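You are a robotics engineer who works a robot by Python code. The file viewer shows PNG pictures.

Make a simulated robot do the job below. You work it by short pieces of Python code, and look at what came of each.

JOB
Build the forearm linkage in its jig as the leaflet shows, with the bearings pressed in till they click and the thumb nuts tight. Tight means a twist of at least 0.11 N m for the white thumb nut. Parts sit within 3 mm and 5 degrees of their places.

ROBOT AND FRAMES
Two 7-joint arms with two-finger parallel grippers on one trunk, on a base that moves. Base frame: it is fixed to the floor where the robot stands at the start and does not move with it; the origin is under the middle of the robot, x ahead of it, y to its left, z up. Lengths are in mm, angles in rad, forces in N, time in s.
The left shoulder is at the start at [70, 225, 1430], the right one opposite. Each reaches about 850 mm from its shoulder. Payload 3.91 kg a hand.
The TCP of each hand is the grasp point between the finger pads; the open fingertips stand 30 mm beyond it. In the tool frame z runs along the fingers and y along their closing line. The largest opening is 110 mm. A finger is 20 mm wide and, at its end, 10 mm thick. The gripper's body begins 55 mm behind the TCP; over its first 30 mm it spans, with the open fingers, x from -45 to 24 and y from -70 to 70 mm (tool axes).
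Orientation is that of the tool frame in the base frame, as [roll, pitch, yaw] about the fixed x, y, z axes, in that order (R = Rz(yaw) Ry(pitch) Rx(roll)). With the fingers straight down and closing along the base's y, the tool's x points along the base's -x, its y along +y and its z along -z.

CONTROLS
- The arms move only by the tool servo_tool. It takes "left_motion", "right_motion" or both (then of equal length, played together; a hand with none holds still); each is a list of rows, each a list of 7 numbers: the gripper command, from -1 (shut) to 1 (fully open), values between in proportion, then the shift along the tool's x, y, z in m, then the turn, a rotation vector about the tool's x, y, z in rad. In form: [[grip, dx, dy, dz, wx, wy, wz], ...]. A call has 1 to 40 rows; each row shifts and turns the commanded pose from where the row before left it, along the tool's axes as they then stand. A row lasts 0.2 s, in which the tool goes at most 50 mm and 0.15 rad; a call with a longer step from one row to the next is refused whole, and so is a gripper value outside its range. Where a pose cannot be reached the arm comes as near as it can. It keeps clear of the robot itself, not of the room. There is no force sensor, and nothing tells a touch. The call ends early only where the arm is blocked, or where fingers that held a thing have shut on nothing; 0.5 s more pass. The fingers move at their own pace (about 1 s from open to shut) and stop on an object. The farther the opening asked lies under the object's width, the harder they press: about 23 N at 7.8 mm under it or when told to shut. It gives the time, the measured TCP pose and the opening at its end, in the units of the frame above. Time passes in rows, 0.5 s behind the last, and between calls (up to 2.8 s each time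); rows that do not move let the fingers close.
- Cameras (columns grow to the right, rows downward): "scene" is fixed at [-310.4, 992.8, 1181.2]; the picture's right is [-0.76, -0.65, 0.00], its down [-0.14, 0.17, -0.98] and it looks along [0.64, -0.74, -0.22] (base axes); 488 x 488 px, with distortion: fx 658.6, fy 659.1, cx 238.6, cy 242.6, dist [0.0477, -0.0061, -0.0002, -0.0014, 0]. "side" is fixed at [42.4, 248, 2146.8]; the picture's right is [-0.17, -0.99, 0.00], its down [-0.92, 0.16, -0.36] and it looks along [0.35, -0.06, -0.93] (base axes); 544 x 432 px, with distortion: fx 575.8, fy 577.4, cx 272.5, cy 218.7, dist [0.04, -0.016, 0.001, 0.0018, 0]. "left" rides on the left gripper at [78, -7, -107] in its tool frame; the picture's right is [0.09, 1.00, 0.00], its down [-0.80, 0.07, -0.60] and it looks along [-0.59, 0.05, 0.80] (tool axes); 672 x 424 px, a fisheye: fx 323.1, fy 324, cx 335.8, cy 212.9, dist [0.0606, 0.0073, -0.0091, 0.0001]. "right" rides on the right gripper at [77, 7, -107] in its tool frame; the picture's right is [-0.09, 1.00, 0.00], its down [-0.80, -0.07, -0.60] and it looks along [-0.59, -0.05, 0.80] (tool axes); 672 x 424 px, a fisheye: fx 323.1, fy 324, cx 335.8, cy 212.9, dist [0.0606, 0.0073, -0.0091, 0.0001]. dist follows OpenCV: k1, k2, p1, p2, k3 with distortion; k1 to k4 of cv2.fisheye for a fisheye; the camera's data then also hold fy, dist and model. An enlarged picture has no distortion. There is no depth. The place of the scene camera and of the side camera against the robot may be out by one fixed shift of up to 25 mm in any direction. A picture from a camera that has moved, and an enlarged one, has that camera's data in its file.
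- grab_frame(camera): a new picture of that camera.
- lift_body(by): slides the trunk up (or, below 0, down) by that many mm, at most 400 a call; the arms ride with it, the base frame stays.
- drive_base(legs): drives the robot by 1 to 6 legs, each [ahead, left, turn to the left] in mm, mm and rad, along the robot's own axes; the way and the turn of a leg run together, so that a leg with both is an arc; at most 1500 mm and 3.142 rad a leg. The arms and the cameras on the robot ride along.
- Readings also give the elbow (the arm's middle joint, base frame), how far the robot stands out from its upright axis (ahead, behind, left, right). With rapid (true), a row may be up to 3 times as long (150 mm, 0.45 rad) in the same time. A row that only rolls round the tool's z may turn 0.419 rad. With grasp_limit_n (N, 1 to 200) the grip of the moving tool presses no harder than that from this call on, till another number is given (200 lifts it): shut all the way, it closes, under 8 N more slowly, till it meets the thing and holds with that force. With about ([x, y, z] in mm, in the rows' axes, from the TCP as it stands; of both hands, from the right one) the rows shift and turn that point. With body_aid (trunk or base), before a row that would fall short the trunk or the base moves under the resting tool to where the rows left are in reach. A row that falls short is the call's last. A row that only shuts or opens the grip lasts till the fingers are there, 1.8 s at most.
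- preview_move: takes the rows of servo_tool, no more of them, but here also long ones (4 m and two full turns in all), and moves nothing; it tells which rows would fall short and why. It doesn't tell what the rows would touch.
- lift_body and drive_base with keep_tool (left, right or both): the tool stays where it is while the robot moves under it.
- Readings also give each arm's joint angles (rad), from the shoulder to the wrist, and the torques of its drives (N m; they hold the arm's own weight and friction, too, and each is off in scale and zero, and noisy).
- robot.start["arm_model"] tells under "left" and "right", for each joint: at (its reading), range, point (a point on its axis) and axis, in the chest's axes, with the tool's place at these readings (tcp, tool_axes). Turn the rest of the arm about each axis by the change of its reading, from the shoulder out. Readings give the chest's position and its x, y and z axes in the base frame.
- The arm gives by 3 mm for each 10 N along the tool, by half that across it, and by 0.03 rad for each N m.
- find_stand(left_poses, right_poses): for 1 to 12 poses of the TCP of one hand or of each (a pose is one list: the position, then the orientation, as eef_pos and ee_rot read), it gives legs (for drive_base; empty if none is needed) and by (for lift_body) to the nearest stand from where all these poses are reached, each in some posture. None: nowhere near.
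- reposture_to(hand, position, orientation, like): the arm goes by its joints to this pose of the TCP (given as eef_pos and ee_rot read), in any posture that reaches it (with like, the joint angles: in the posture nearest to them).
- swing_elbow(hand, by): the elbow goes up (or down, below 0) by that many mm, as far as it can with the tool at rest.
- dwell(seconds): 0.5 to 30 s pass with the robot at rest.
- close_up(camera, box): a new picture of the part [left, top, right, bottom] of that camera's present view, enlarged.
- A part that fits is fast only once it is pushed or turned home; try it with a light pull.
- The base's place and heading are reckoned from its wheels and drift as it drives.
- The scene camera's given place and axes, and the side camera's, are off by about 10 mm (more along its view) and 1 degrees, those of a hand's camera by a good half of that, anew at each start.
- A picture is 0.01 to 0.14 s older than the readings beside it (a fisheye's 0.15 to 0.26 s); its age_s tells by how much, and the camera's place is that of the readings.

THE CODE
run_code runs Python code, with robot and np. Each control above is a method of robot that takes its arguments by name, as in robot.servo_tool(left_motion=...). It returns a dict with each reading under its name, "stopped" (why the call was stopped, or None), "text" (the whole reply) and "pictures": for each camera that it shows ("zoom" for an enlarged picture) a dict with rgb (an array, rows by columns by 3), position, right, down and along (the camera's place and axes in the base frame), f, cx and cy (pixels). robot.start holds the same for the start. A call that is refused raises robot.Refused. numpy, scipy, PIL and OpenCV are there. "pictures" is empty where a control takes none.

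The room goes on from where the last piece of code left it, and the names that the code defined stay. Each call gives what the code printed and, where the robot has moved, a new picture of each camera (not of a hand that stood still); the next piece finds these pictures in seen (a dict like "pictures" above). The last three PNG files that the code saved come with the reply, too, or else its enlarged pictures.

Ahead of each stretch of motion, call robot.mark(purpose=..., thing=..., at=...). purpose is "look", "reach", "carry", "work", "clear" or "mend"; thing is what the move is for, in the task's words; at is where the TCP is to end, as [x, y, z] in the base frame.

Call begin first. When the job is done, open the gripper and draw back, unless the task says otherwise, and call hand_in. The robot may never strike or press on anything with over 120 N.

Request:
begin()

```text
The code runs in /workdir/runs/start0.
t: 0.0
left_eef_pos: [437.0, 411.4, 1103.6]
left_ee_rot: [-3.141, -0.003, -3.141]
left_finger_gap: 109.9
left_joint angles: [-0.813, 2.117, 0.312, 1.794, -0.932, 0.236, 2.18]
left_joint torques: [9.21, 9.49, 6.34, -1.61, 0.03, 0.02, -0.14]
left_elbow: [199.9, 482.2, 1529.2]
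right_eef_pos: [512.7, -444.0, 1019.6]
right_ee_rot: [-3.141, -0.003, 3.141]
right_finger_gap: 109.8
right_joint angles: [0.354, 0.188, 0.377, 1.368, 0.194, -1.766, -0.609]
right_joint torques: [12.89, 5.03, 2.49, 8.06, -0.15, 0.01, -0.03]
right_elbow: [186.0, -290.2, 1160.2]
trunk travel left (down, up): [-925.0, 15.0]
robot x, y, heading: [3.8, -2.1, 0.005]
stands out: [565.0, 265.0, 556.0, 514.0]
chest position: [6.4, -0.8, 1430.2]
chest axes: [[1.0, 0.0, -0.0038], [0.0, 1.0, -0.0005], [0.0038, 0.0005, 1.0]]
at 0 s; pictures: scene, right, left, side
```

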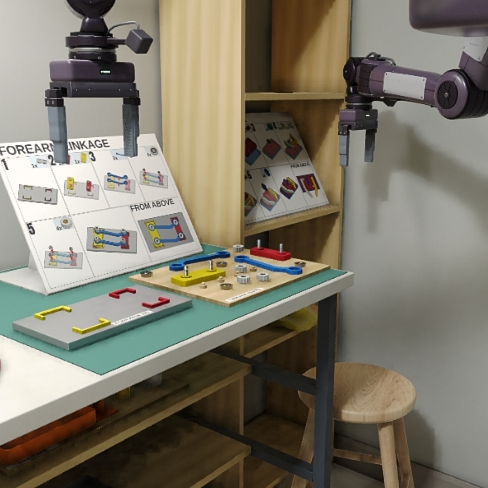

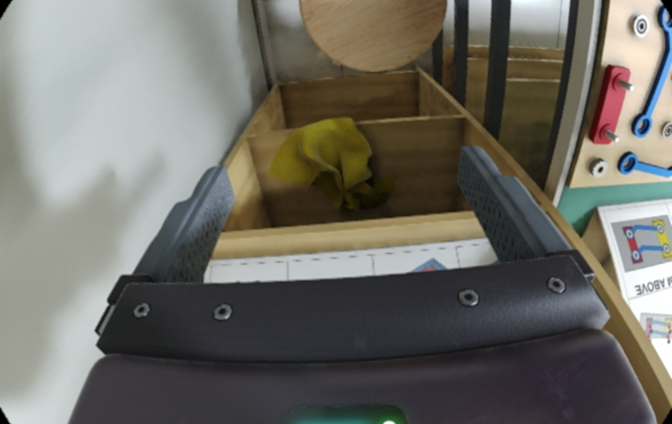

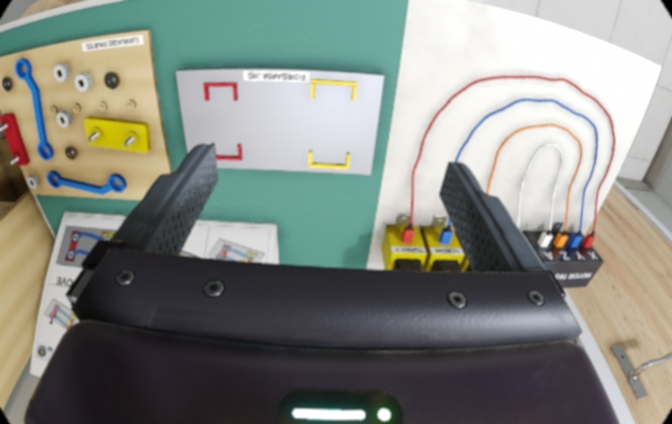

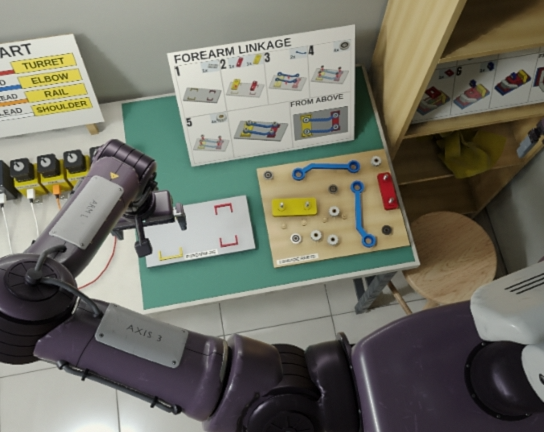

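```python
from PIL import Image
import cv2
def cu(cam,box,name,scale=1):
    r=robot.close_up(camera=cam,box=box)
    p=r['pictures']['zoom']
    im=Image.fromarray(p['rgb'])
    if scale!=1: im=im.resize((int(im.width*scale),int(im.height*scale)),Image.LANCZOS)
    im.save(name+'.png')
    print(name,p['rgb'].shape,{k:v for k,v in p.items() if k!='rgb'})
    return p
p1=cu('side',[160,15,370,175],'a')
p2=cu('scene',[0,125,210,300],'b')
p3=cu('side',[250,140,420,275],'c')
print(robot.start.keys())
print(robot.start['arm_model'])
```

```text
a (435, 544, 3) {'position': array([  42.4,  248. , 2146.8]), 'right': array([-0.1675, -0.9859,  0.    ]), 'down': array([-0.9197,  0.1563, -0.36  ]), 'along': array([ 0.355 , -0.0603, -0.9329]), 'f': 1493.7, 'cx': 291.6, 'cy': 536.5, 'age_s': 0.08}
b (488, 488, 3) {'position': array([-310.4,  992.8, 1181.2]), 'right': array([-0.7562, -0.6543,  0.    ]), 'down': array([-0.1433,  0.1656, -0.9757]), 'along': array([ 0.6384, -0.7378, -0.219 ]), 'f': 1543.6, 'cx': 554.8, 'cy': 314.1, 'age_s': 0.112}
c (435, 544, 3) {'position': array([  42.4,  248. , 2146.8]), 'right': array([-0.1675, -0.9859,  0.    ]), 'down': array([-0.9197,  0.1563, -0.36  ]), 'along': array([ 0.355 , -0.0603, -0.9329]), 'f': 1848.2, 'cx': 72.1, 'cy': 253.4, 'age_s': 0.08}
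dict_keys(['stopped', 'text', 't', 'left_eef_pos', 'left_ee_rot', 'left_finger_gap', 'left_joint angles', 'left_joint torques', 'left_elbow', 'right_eef_pos', 'right_ee_rot', 'right_finger_gap', 'right_joint angles', 'right_joint torques', 'right_elbow', 'trunk travel left (down, up)', 'robot x, y, heading', 'stands out', 'chest position', 'chest axes', 'pictures', 'arm_model'])
{'left': {'at': [-0.81402, 2.11778, 0.31259, 1.79385, -0.93166, 0.23597, 2.17957], 'range': [[-1.15192, 2.96706], [-0.40143, 2.56563], [-2.56563, 2.56563], [0.03491, 2.51327], [-1.46608, 1.46608], [-2.00713, 2.00713], [-3.00197, 3.00197]], 'point': [[64.6, 154.3, 0.5], [64.6, 224.3, 0.6], [98.5, 301.2, 32.9], [194.5, 477.3, 98.1], [417.1, 395.0, -61.1], [427.6, 409.4, -133.9], [427.9, 409.4, -188.9]], 'axis': [[0.0, -1.0, -0.0005], [0.6894, 0.0004, -0.7244], [-0.3767, -0.854, -0.3589], [-0.3768, 0.4952, -0.7828], [-0.5546, -0.7975, -0.2376], [-0.8202, 0.572, -0.0053], [-0.0066, -0.0001, 1.0]], 'slides': [False, False, False, False, False, False, False], 'tcp': [428.8, 409.4, -323.9], 'tool_axes': [[-1.0, 0.0002, -0.0066], [0.0002, 1.0, 0.0001], [0.0066, 0.0001, -1.0]]}, 'right': {'at': [0.3536, 0.18902, 0.37647, 1.36816, 0.19443, -1.7668, -0.6086], 'range': [[-1.15192, 2.96706], [-0.40143, 2.56563], [-2.56563, 2.56563], [0.03491, 2.51327], [-1.46608, 1.46608], [-2.00713, 2.00713], [-3.00197, 3.00197]], 'point': [[64.6, -155.7, 0.4], [64.6, -225.7, 0.3], [95.5, -242.6, -82.5], [184.6, -289.2, -267.9], [444.1, -403.0, -231.4], [504.4, -445.1, -216.5], [504.7, -445.0, -271.5]], 'axis': [[0.0, -1.0, -0.0005], [-0.9368, 0.0002, -0.3499], [0.3436, -0.1875, -0.9202], [-0.4056, -0.9134, 0.0346], [0.1662, -0.1109, -0.9798], [-0.5717, -0.8205, -0.0041], [0.0065, 0.0004, -1.0]], 'slides': [False, False, False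, False, False, False, False], 'tcp': [505.6, -445.0, -406.5], 'tool_axes': [[-1.0, 0.0, -0.0065], [0.0, 1.0, 0.0004], [0.0065, 0.0004, -1.0]]}}
at 0 s; pictures: a.png, b.png, c.png
```

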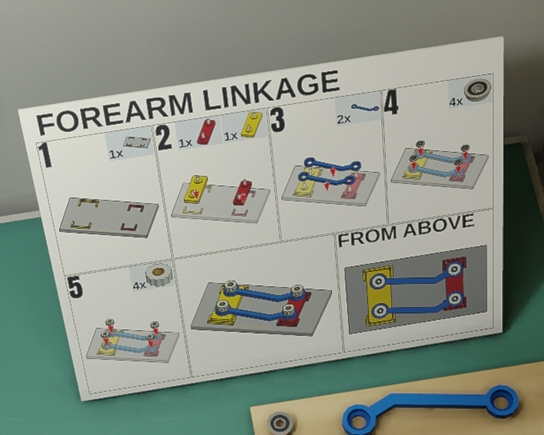

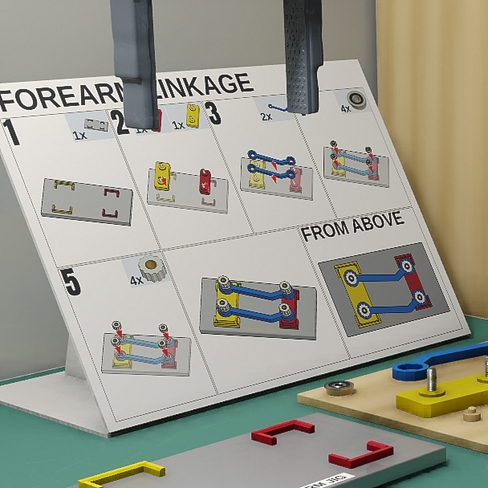

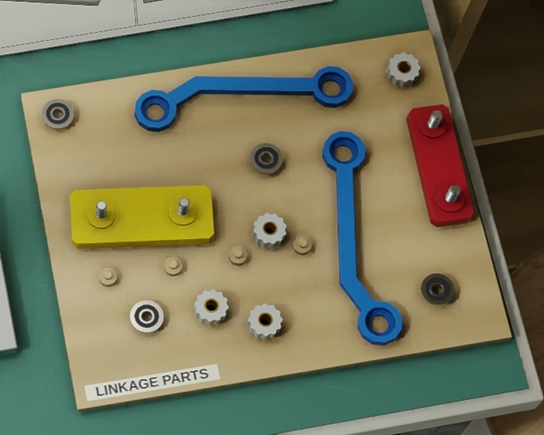

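```python
def cus(cam,boxes,name,ncol=2,scale=1):
    ims=[];ps=[]
    for b in boxes:
        p=robot.close_up(camera=cam,box=b)['pictures']['zoom']; ps.append(p); ims.append(p['rgb'])
    h=max(i.shape[0] for i in ims); w=max(i.shape[1] for i in ims)
    nr=(len(ims)+ncol-1)//ncol
    out=np.zeros((nr*h,ncol*w,3),np.uint8)
    for k,i in enumerate(ims):
        out[(k//ncol)*h:(k//ncol)*h+i.shape[0],(k%ncol)*w:(k%ncol)*w+i.shape[1]]=i
    im=Image.fromarray(out)
    if scale!=1: im=im.resize((int(im.width*scale),int(im.height*scale)),Image.LANCZOS)
    im.save(name+'.png'); return ps
_=cus('side',[[285,95,355,150],[225,105,295,160],[215,55,275,105],[260,48,315,100]],'a')
_=cus('side',[[300,38,355,92],[178,112,235,162],[170,60,228,110],[330,38,355,58]],'b')
_=cus('scene',[[130,200,200,270],[80,210,145,275],[60,150,110,205],[95,145,145,200]],'c')
```

```text
at 0 s; pictures: a.png, b.png, c.png
```

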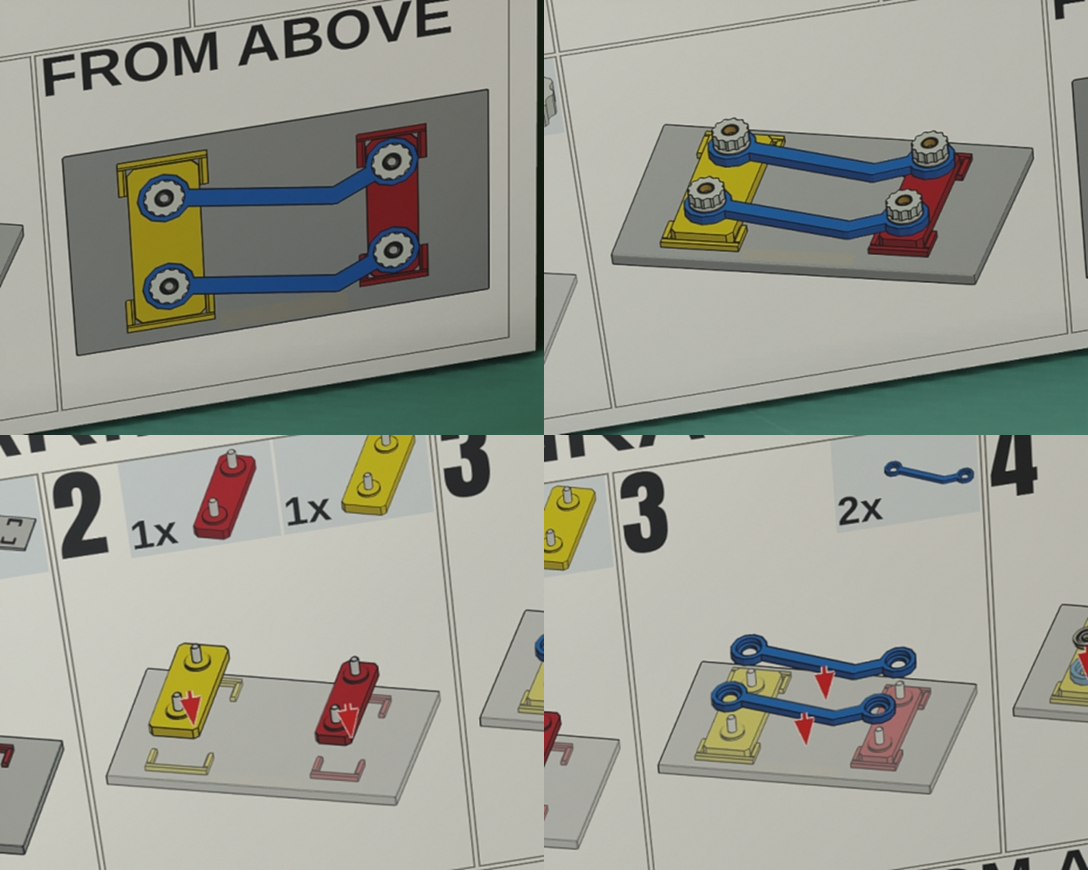

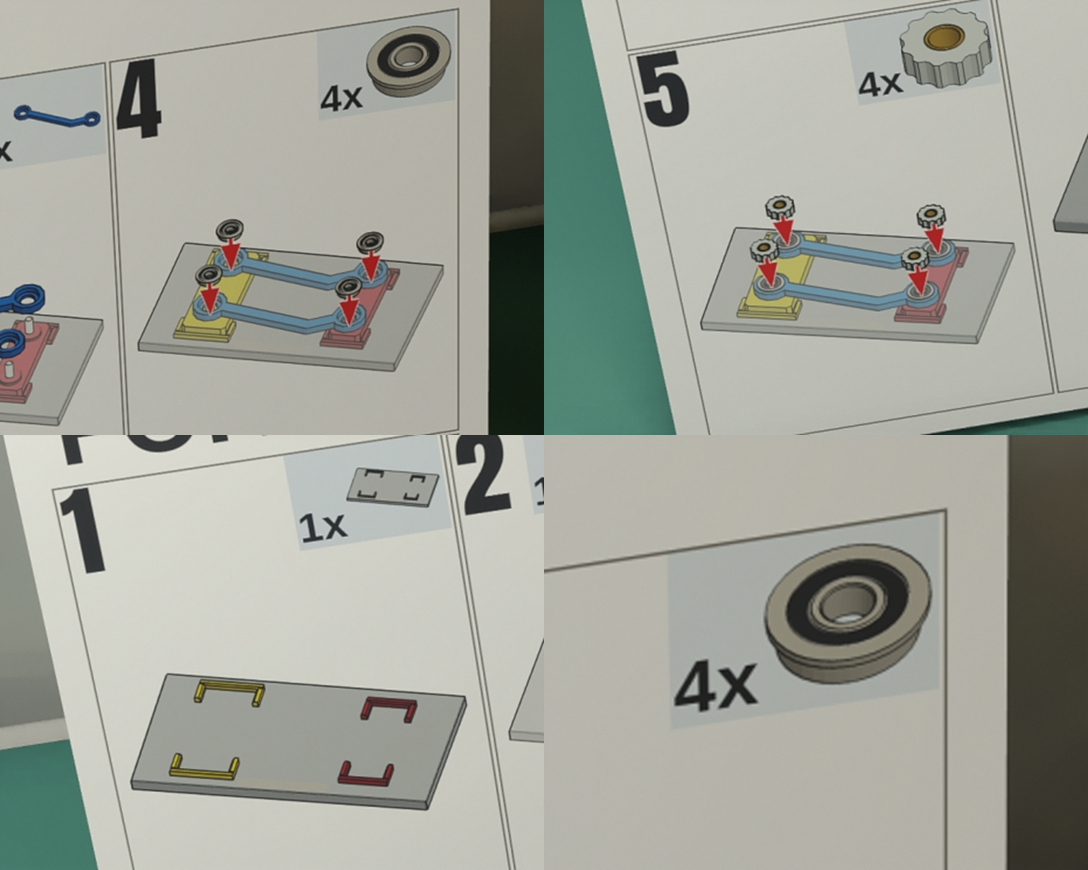

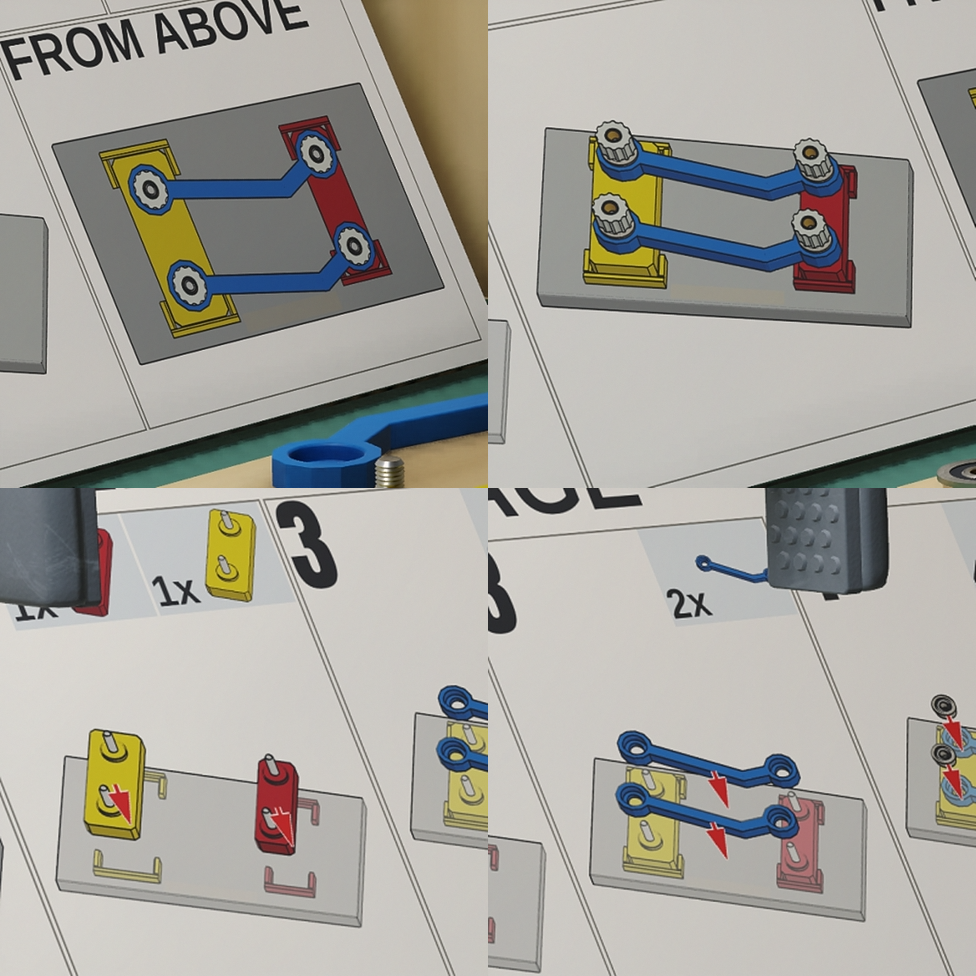

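```python
PA=cus('side',[[255,152,335,216],[330,148,410,212],[262,195,342,259],[330,195,410,259]],'a')
PB=cus('scene',[[130,240,200,310],[185,240,255,310],[225,225,295,295],[255,235,325,305]],'b')
PC=cus('scene',[[10,280,115,370],[100,270,200,340]],'c')
```

```text
at 0 s; pictures: a.png, b.png, c.png
```

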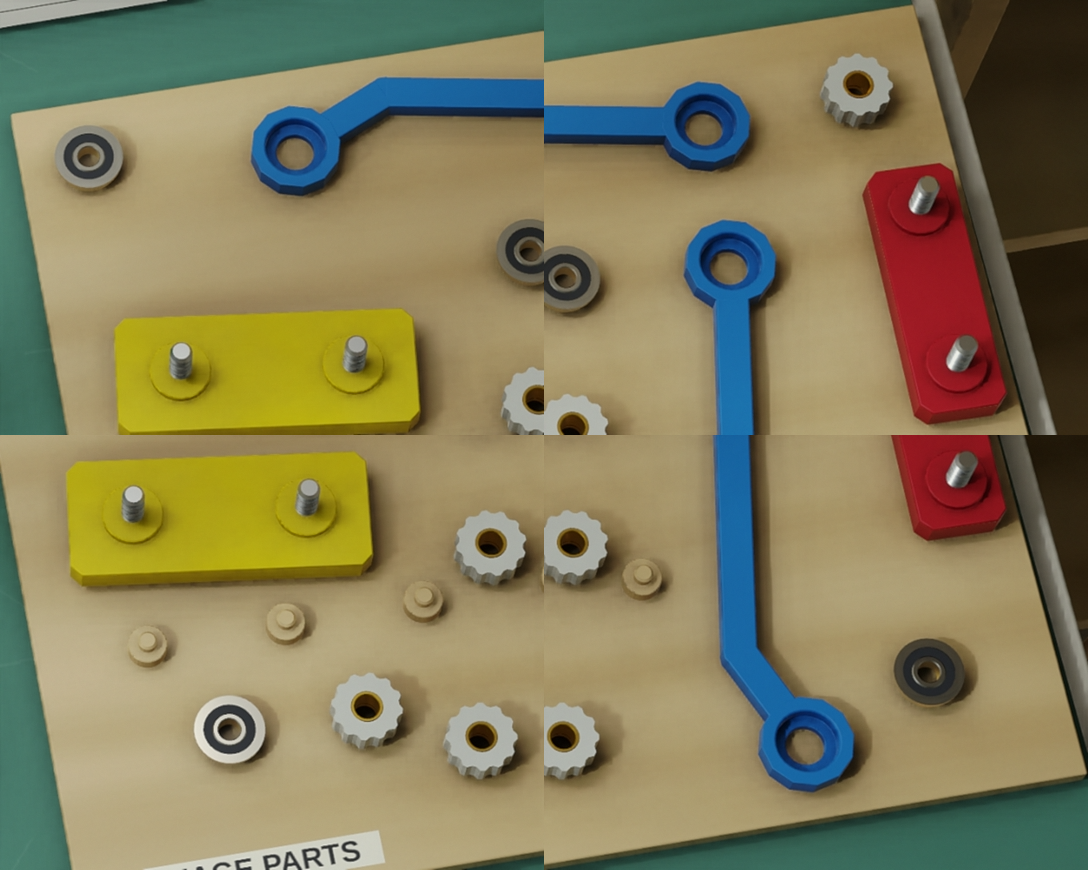

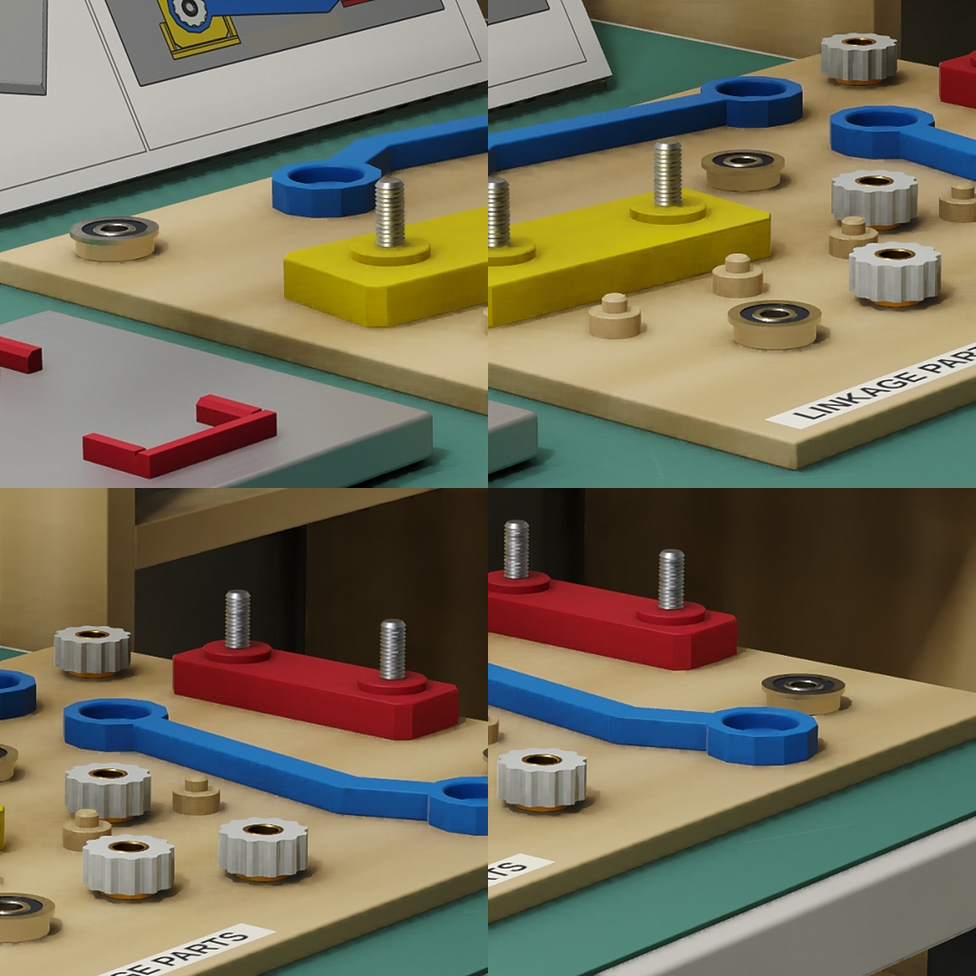

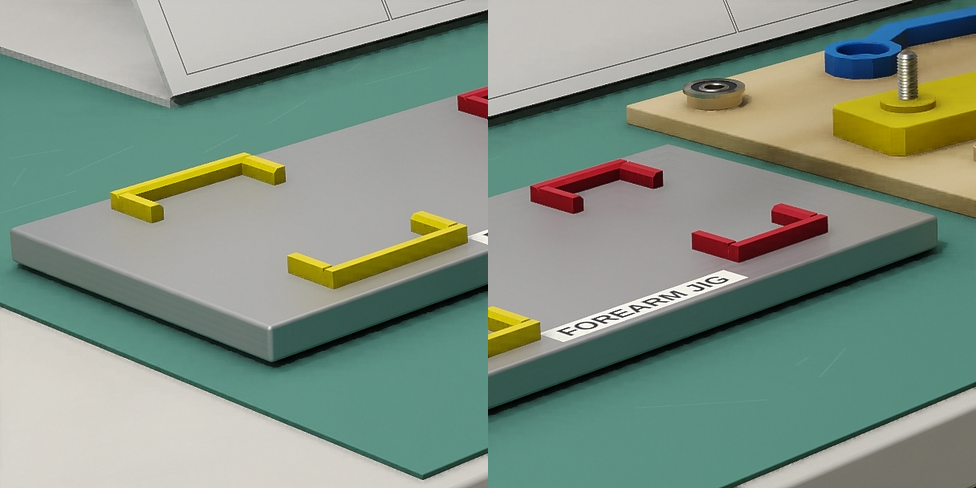

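```python
PL=cus('left',[[165,55,285,185],[280,55,400,185],[0,30,165,130],[0,110,170,210]],'a')
PR=cus('right',[[565,0,672,100],[565,90,672,200]],'b')
PS=cus('side',[[135,185,265,285],[190,190,270,260]],'c')
for p in PL+PR+PS: print(p['rgb'].shape,{k:v for k,v in p.items() if k!='rgb'})
for k,p in robot.start['pictures'].items(): print(k,{k:v for k,v in p.items() if k!='rgb'})
```

```text
(672, 672, 3) {'position': array([ 360.1,  403.1, 1209.3]), 'right': array([-8.830e-02,  9.961e-01, -3.000e-04]), 'down': array([0.8018, 0.0712, 0.5934]), 'along': array([ 0.5911,  0.0522, -0.805 ]), 'f': 1395.3, 'cx': 876.6, 'cy': 792.8, 'age_s': 0.215}
(672, 672, 3) {'position': array([ 360.1,  403.1, 1209.3]), 'right': array([-8.830e-02,  9.961e-01, -3.000e-04]), 'down': array([0.8018, 0.0712, 0.5934]), 'along': array([ 0.5911,  0.0522, -0.805 ]), 'f': 1523.9, 'cx': 314.1, 'cy': 803.2, 'age_s': 0.215}
(672, 672, 3) {'position': array([ 360.1,  403.1, 1209.3]), 'right': array([-8.830e-02,  9.961e-01, -3.000e-04]), 'down': array([0.8018, 0.0712, 0.5934]), 'along': array([ 0.5911,  0.0522, -0.805 ]), 'f': 573.6, 'cx': 1006.8, 'cy': 690.4, 'age_s': 0.215}
(672, 672, 3) {'position': array([ 360.1,  403.1, 1209.3]), 'right': array([-8.830e-02,  9.961e-01, -3.000e-04]), 'down': array([0.8018, 0.0712, 0.5934]), 'along': array([ 0.5911,  0.0522, -0.805 ]), 'f': 660.0, 'cx': 1036.9, 'cy': 497.5, 'age_s': 0.215}
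(672, 672, 3) {'position': array([ 434.9, -436.9, 1126.7]), 'right': array([ 0.0893,  0.996 , -0.002 ]), 'down': array([ 0.8015, -0.0706,  0.5938]), 'along': array([ 0.5912, -0.0546, -0.8046]), 'f': 390.0, 'cx': -164.4, 'cy': 836.1, 'age_s': 0.193}
(672, 672, 3) {'position': array([ 434.9, -436.9, 1126.7]), 'right': array([ 0.0893,  0.996 , -0.002 ]), 'down': array([ 0.8015, -0.0706,  0.5938]), 'along': array([ 0.5912, -0.0546, -0.8046]), 'f': 857.6, 'cx': -707.0, 'cy': 607.1, 'age_s': 0.193}
(435, 544, 3) {'position': array([  42.4,  248. , 2146.8]), 'right': array([-0.1675, -0.9859,  0.    ]), 'down': array([-0.9197,  0.1563, -0.36  ]), 'along': array([ 0.355 , -0.0603, -0.9329]), 'f': 2413.0, 'cx': 575.5, 'cy': 149.5, 'age_s': 0.08}
(435, 544, 3) {'position': array([  42.4,  248. , 2146.8]), 'right': array([-0.1675, -0.9859,  0.    ]), 'down': array([-0.9197,  0.1563, -0.36  ]), 'along': array([ 0.355 , -0.0603, -0.9329]), 'f': 3590.4, 'cx': 536.9, 'cy': 178.3, 'age_s': 0.08}
scene {'position': array([-310.4,  992.8, 1181.2]), 'right': array([-0.7562, -0.6543,  0.    ]), 'down': array([-0.1433,  0.1656, -0.9757]), 'along': array([ 0.6384, -0.7378, -0.219 ]), 'f': 658.6, 'cx': 238.6, 'cy': 242.6, 'fy': 659.1, 'dist': array([ 0.0477, -0.0061, -0.0002, -0.0014,  0.    ]), 'model': 'radial', 'age_s': 0.112}
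right {'position': array([ 434.9, -436.9, 1126.7]), 'right': array([ 0.0893,  0.996 , -0.002 ]), 'down': array([ 0.8015, -0.0706,  0.5938]), 'along': array([ 0.5912, -0.0546, -0.8046]), 'f': 323.1, 'cx': 335.8, 'cy': 212.9, 'fy': 324.0, 'dist': array([ 0.0606,  0.0073, -0.0091,  0.0001]), 'model': 'fisheye', 'age_s': 0.193}
left {'position': array([ 360.1,  403.1, 1209.3]), 'right': array([-8.830e-02,  9.961e-01, -3.000e-04]), 'down': array([0.8018, 0.0712, 0.5934]), 'along': array([ 0.5911,  0.0522, -0.805 ]), 'f': 323.1, 'cx': 335.8, 'cy': 212.9, 'fy': 324.0, 'dist': array([ 0.0606,  0.0073, -0.0091,  0.0001]), 'model': 'fisheye', 'age_s': 0.215}
side {'position': array([  42.4,  248. , 2146.8]), 'right': array([-0.1675, -0.9859,  0.    ]), 'down': array([-0.9197,  0.1563, -0.36  ]), 'along': array([ 0.355 , -0.0603, -0.9329]), 'f': 575.8, 'cx': 272.5, 'cy': 218.7, 'fy': 577.4, 'dist': array([ 0.04  , -0.016 ,  0.001 ,  0.0018,  0.    ]), 'model': 'radial', 'age_s': 0.08}
at 0 s; pictures: a.png, b.png, c.png
```

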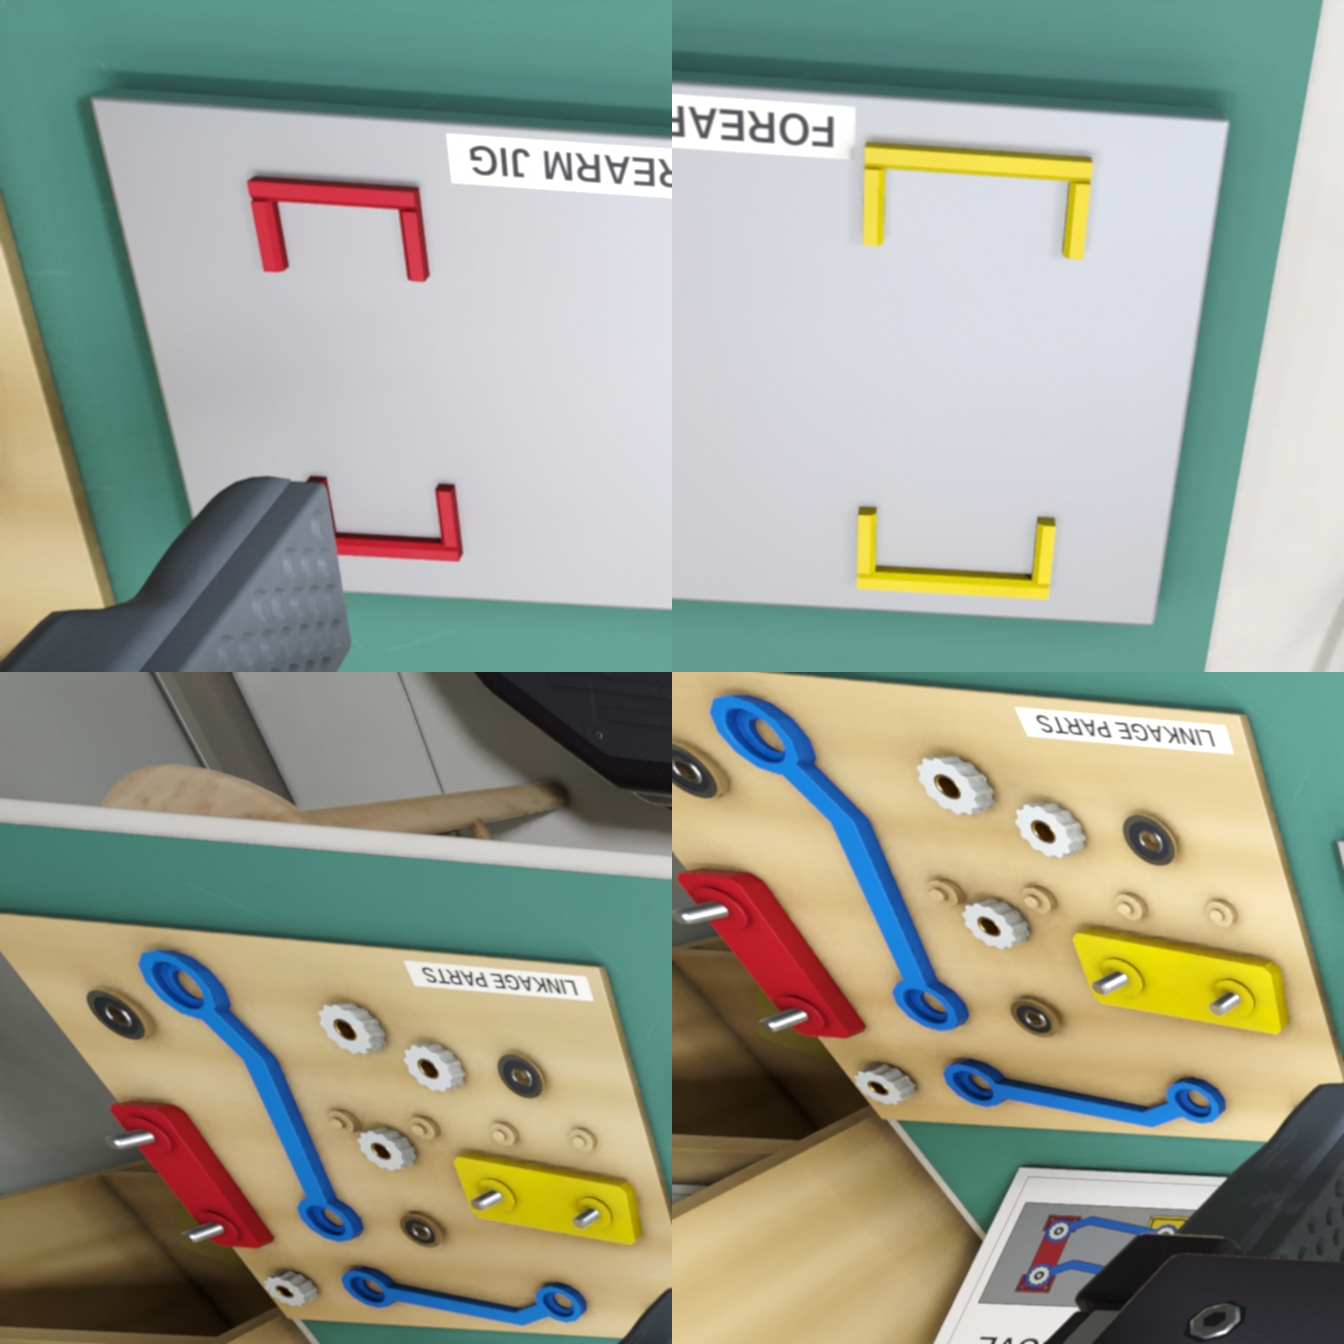

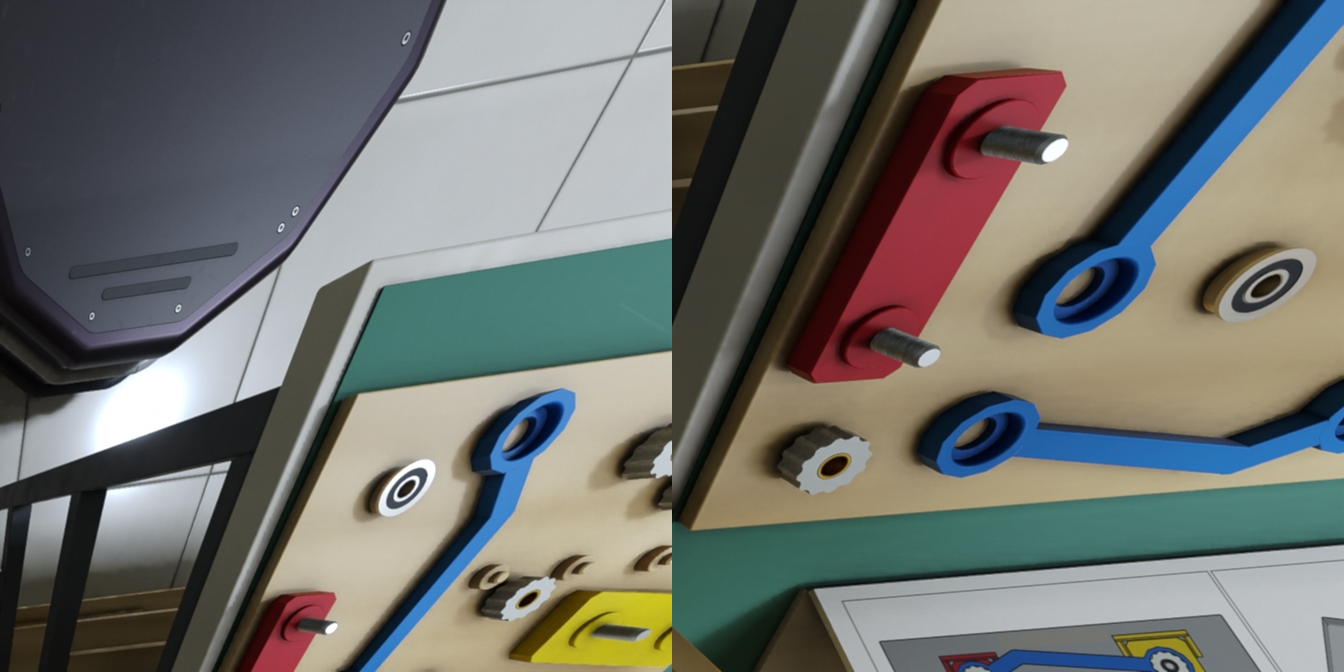

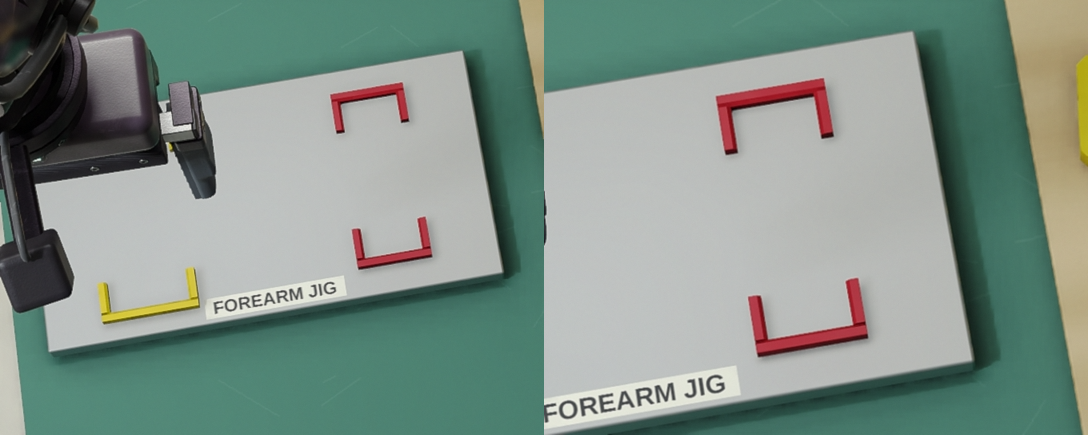

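```python
from scipy.spatial.transform import Rotation as Rot
from scipy.optimize import least_squares
np.set_printoptions(precision=2,suppress=True,linewidth=160)
def orth(R):
    u,s,v=np.linalg.svd(R); return u@v
CORR={c:np.zeros(6) for c in ['side','scene','left','right']}
def campose(p,corr=None):
    c=CORR[p['cam']] if corr is None else corr
    if 'R0' not in p: p['R0']=orth(np.stack([p['right'],p['down'],p['along']],1))
    R=p['R0']
    return np.array(p['position'])+R@c[:3], R@Rot.from_rotvec(c[3:]).as_matrix()
def proj(p,X,corr=None):
    t,R=campose(p,corr); q=(np.asarray(X,float)-t)@R
    return np.stack([p['f']*q[...,0]/q[...,2]+p['cx'],p['f']*q[...,1]/q[...,2]+p['cy']],-1)
def ray(p,uv):
    t,R=campose(p); d=R@np.array([(uv[0]-p['cx'])/p['f'],(uv[1]-p['cy'])/p['f'],1]); return t,d/np.linalg.norm(d)
def onz(p,uv,z):
    t,d=ray(p,uv); return t+d*(z-t[2])/d[2]
for L,c in [(PA,'side'),(PS,'side'),(PB,'scene'),(PC,'scene'),(PL,'left'),(PR,'right'),([p1,p3],'side'),([p2],'scene')]:
    for p in L: p['cam']=c
OBS=[]
def add(p,off,**kw):
    for k,v in kw.items(): OBS.append((p,k,np.array(v,float)-np.array(off)))
add(PA[0],(0,0),B1=(89,156),L1k=(295,147),Y1=(181,352),Y2=(356,345),Tfl=(12,113))
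add(PA[1],(544,0),L1s=(708,122),N1=(858,84),L2s=(731,260),R1=(927,186),R2=(965,345),B2=(565,277))
add(PA[2],(0,435),Y1=(133,495),Y2=(308,488),N2=(491,542),N3=(367,706),N4=(481,736),B3=(229,729),P1=(147,640),P2=(285,618),P3=(423,596))
add(PA[3],(544,435),L2k=(807,740),B4=(929,671),P4=(643,573))
add(PB[0],(0,0),B1=(114,228),L1k=(326,177),Y1=(389,180),Jnr=(431,413),Jfr=(51,311))
add(PB[1],(488,0),Y2=(667,145),L1s=(752,88),N1=(860,42),B2=(743,160),L2s=(882,119),N2=(874,181),N3=(895,255),B3=(775,313),P1=(614,296),P2=(737,257),Tnl=(796,446))
add(PB[2],(0,488),R1=(237,593),R2=(393,623),N4=(263,829),P4=(196,779),P3=(87,812))
add(PB[3],(488,488),B4=(802,685),L2k=(762,721))
add(PL[2],(0,672),B4=(117,1015),L2k=(178,987),N4=(345,1029),N3=(428,1068),B3=(520,1077),N2=(381,1150),Y2=(478,1203),Y1=(580,1220),B2=(420,1229),L2s=(327,1218),L1s=(364,1287),L1k=(560,1303),N1=(285,1289),Tnl=(601,966))
add(PL[3],(672,672),N4=(947,785),N3=(1043,831),B3=(1149,840),N2=(989,925),Y2=(1102,987),Y1=(1218,1008),B2=(1035,1017),L2s=(926,1004),L1s=(972,1084),L1k=(1194,1103),N1=(879,1085),L2k=(755,735))
add(PR[0],(0,0),B4=(407,488),L2k=(533,425),N2=(529,599),R2=(330,627))
add(PR[1],(672,0),R2=(1054,150),R1=(929,357),N1=(835,465),B2=(1268,285),L2s=(1094,292),L1s=(988,438))
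add(PL[0],(0,0),Jnr=(92,98))
add(PL[1],(672,0),Jnl=(1228,122),Jfl=(1153,624))
add(PS[0],(0,0),Jnl=(49,351),Jnr=(502,272),Jfr=(463,51))
add(PC[0],(0,0),Jnl=(271,327),Jfl=(12,229))
def tri(obs):
    A=np.zeros((3,3));b=np.zeros(3)
    for p,uv in obs:
        t,d=ray(p,uv);M=np.eye(3)-np.outer(d,d);A+=M;b+=M@t
    return np.linalg.solve(A,b)
names=sorted({k for _,k,_ in OBS})
PT={n:tri([(p,uv) for p,k,uv in OBS if k==n]) for n in names}
cams=['side','scene','left','right']
groups=[['B1','B2','B3','B4'],['N1','N2','N3','N4'],['L1k','L1s','L2k','L2s'],['Y1','Y2','R1','R2'],['P1','P2','P3','P4'],['Jnl','Jnr','Jfl','Jfr'],['Tfl','Tnl']]
def res(x):
    C={c:x[6*i:6*i+6] for i,c in enumerate(cams)}; P={n:x[24+3*i:27+3*i] for i,n in enumerate(names)}
    r=[(proj(p,P[k],C[p['cam']])-uv)/1.0 for p,k,uv in OBS]
    for c in cams:
        s=(15,0.012) if c in('side','scene') else (3.5,0.006)
        r+= [C[c][:3]/s[0],C[c][3:]/s[1]]
    for g in groups:
        z=np.array([P[n][2] for n in g]); r.append((z-z.mean())/0.2)
    return np.concatenate(r)
x0=np.concatenate([np.zeros(24)]+[PT[n] for n in names])
s=least_squares(res,x0,loss='soft_l1',x_scale='jac')
cov=np.linalg.inv(s.jac.T@s.jac); sd=np.sqrt(np.diag(cov))
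for i,c in enumerate(cams): CORR[c]=s.x[6*i:6*i+6]; print(c,CORR[c][:3],np.degrees(CORR[c][3:]))
for i,n in enumerate(names): PT[n]=s.x[24+3*i:27+3*i]; print(n,PT[n],sd[24+3*i:27+3*i])
r=s.fun[:2*len(OBS)].reshape(-1,2); print(np.sqrt((r**2).mean()),np.abs(r).max())
for a,b in [('Y1','Y2'),('R1','R2'),('L1k','L1s'),('L2k','L2s'),('Jnl','Jnr'),('Jnl','Jfl'),('P1','P4')]: print(a,b,np.linalg.norm(PT[a]-PT[b]))
```

```text
side [ 3.12 -1.55 16.  ] [-1.38  0.19 -0.49]
scene [0.99 7.22 1.79] [-0.42  0.91 -0.02]
left [ 0.82 -0.08 -2.39] [-0.25  0.13  0.1 ]
right [-0.33  0.51  1.25] [-0.36  0.01  0.15]
B1 [626.49 153.03 823.35] [3.35 2.85 3.61]
B2 [564.41   0.84 823.3 ] [3.18 2.68 3.62]
B3 [453.55 113.73 823.39] [2.93 2.64 3.61]
B4 [ 440.17 -104.67  823.33] [2.98 2.7  3.6 ]
Jfl [577.37 473.12 821.99] [3.49 3.72 3.61]
Jfr [582.37 215.65 821.98] [3.26 2.93 3.61]
Jnl [439.81 470.08 822.01] [3.22 3.61 3.61]
Jnr [445.41 213.01 821.99] [2.95 2.79 3.61]
L1k [617.43  78.45 824.98] [3.3  2.75 3.6 ]
L1s [615.53 -62.06 825.27] [3.34 2.76 3.6 ]
L2k [421.33 -56.66 825.15] [2.96 2.65 3.6 ]
L2s [560.7  -59.27 824.99] [3.18 2.7  3.6 ]
N1 [ 619.54 -118.72  829.42] [3.37 2.81 3.59]
N2 [505.48  10.43 829.36] [3.04 2.64 3.59]
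N3 [452.32  65.31 829.33] [2.93 2.61 3.59]
N4 [435.05  28.02 829.43] [2.92 2.6  3.59]
P1 [489.75 137.   826.2 ] [3.  2.7 3.6]
P2 [490.08  87.47 826.16] [2.99 2.65 3.6 ]
P3 [490.4   37.68 826.17] [2.99 2.62 3.6 ]
P4 [491.07 -12.21 826.02] [3.01 2.63 3.6 ]
R1 [ 568.45 -128.99  848.84] [3.2  2.77 3.5 ]
R2 [ 506.81 -128.62  848.76] [3.05 2.72 3.5 ]
Tfl [651.35 177.69 815.61] [3.5  2.94 3.67]
Tnl [392.31 176.4  815.61] [2.95 2.81 3.65]
Y1 [535.84 134.84 848.82] [3.05 2.71 3.51]
Y2 [528.61  73.56 848.64] [3.03 2.64 3.51]
0.764554840291048 5.609306284402351
Y1 Y2 61.71202453580705
R1 R2 61.637206875764065
L1k L1s 140.52533912959373
L2k L2s 139.40079751264327
Jnl Jnr 257.1287030950483
Jnl Jfl 137.59493864117908
P1 P4 149.21778558232816
at 0 s; pictures: none, as the robot has not moved
```

```python
from PIL import ImageDraw
def rawproj(pic,cam,X):
    pic['cam']=cam; t,R=campose(pic); q=(np.atleast_2d(np.asarray(X,float))-t)@R
    K=np.array([[pic['f'],0,pic['cx']],[0,pic['fy'],pic['cy']],[0,0,1]])
    if pic['model']=='fisheye':
        r=np.hypot(q[:,0],q[:,1]); th=np.arctan2(r,q[:,2]); k=pic['dist']
        thd=th*(1+k[0]*th**2+k[1]*th**4+k[2]*th**6+k[3]*th**8)
        return np.stack([K[0,0]*thd*q[:,0]/r+K[0,2],K[1,1]*thd*q[:,1]/r+K[1,2]],1)
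    return cv2.projectPoints(q,np.zeros(3),np.zeros(3),K,np.array(pic['dist']))[0][:,0]
def rawray(pic,cam,uv):
    pic['cam']=cam; t,R=campose(pic)
    K=np.array([[pic['f'],0,pic['cx']],[0,pic['fy'],pic['cy']],[0,0,1]])
    a=np.array([[uv]],float)
    n=(cv2.fisheye.undistortPoints(a,K,np.array(pic['dist'])) if pic['model']=='fisheye' else cv2.undistortPoints(a,K,np.array(pic['dist'])))[0,0]
    d=R@np.array([n[0],n[1],1]); return t,d/np.linalg.norm(d)
RAW={c:robot.start['pictures'][c] for c in cams}
def fresh(cam):
    RAW[cam]=robot.grab_frame(camera=cam)['pictures'][cam]; return RAW[cam]
def zoom(cam,X,half):
    pic=RAW[cam]; pic['cam']=cam; t,R=campose(pic); X=np.asarray(X,float)
    uv=rawproj(pic,cam,X)[0]; h=half*pic['f']/np.linalg.norm(X-t)
    H,W=pic['rgb'].shape[:2]
    box=[int(max(0,uv[0]-h)),int(max(0,uv[1]-h)),int(min(W,uv[0]+h+1)),int(min(H,uv[1]+h+1))]
    p=robot.close_up(camera=cam,box=box)['pictures']['zoom']; p['cam']=cam; return p
def ortho(p,c,half,z,res=6,grid=10):
    hx,hy=(half,half) if np.isscalar(half) else half
    xs=c[0]+hx-np.arange(int(2*hx*res))/res; ys=c[1]+hy-np.arange(int(2*hy*res))/res
    X=np.stack(np.broadcast_arrays(xs[:,None],ys[None,:],z),-1)
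    uv=proj(p,X).astype(np.float32)
    im=Image.fromarray(cv2.remap(p['rgb'],uv[...,0],uv[...,1],cv2.INTER_CUBIC)); d=ImageDraw.Draw(im)
    if grid:
        gx=np.arange(np.ceil(xs[-1]/grid)*grid,xs[0],grid); gy=np.arange(np.ceil(ys[-1]/grid)*grid,ys[0],grid)
        for x in gx:
            v=(xs[0]-x)*res; d.text((0,v-5),str(int(x)),fill=(255,0,255))
            for y in gy:
                u=(ys[0]-y)*res; d.line([u-2,v,u+2,v],fill=(255,0,255)); d.line([u,v-2,u,v+2],fill=(255,0,255))
        for y in gy: d.text(((ys[0]-y)*res-8,0),str(int(y)),fill=(255,0,255))
    return np.array(im)
def sheet(ims,name,ncol=2):
    ims=[i['rgb'] if isinstance(i,dict) else i for i in ims]
    h=max(i.shape[0] for i in ims); w=max(i.shape[1] for i in ims); ncol=min(ncol,len(ims)); nr=(len(ims)+ncol-1)//ncol
    out=np.zeros((nr*h,ncol*w,3),np.uint8)
    for k,i in enumerate(ims): out[(k//ncol)*h:(k//ncol)*h+i.shape[0],(k%ncol)*w:(k%ncol)*w+i.shape[1]]=i
    Image.fromarray(out).save(name+'.png')
Yc=(PT['Y1']+PT['Y2'])/2; Rc=(PT['R1']+PT['R2'])/2
zY=zoom('side',Yc-[0,0,20],65); zR=zoom('side',Rc-[0,0,20],65)
sY=zoom('scene',Yc-[0,0,20],65); sR=zoom('scene',Rc-[0,0,20],65)
sheet([zY,zR,sY,sR],'a')
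lY=zoom('left',[510,412,824],75); lR=zoom('left',[512,272,824],75)
sheet([ortho(lY,[510,412],(65,40),828,7),ortho(lR,[512,272],(65,40),828,7)],'b')
_=cus('side',[[330,0,544,200],[330,180,544,380]],'c')
```

```text
at 0 s; pictures: a.png, b.png, c.png
```

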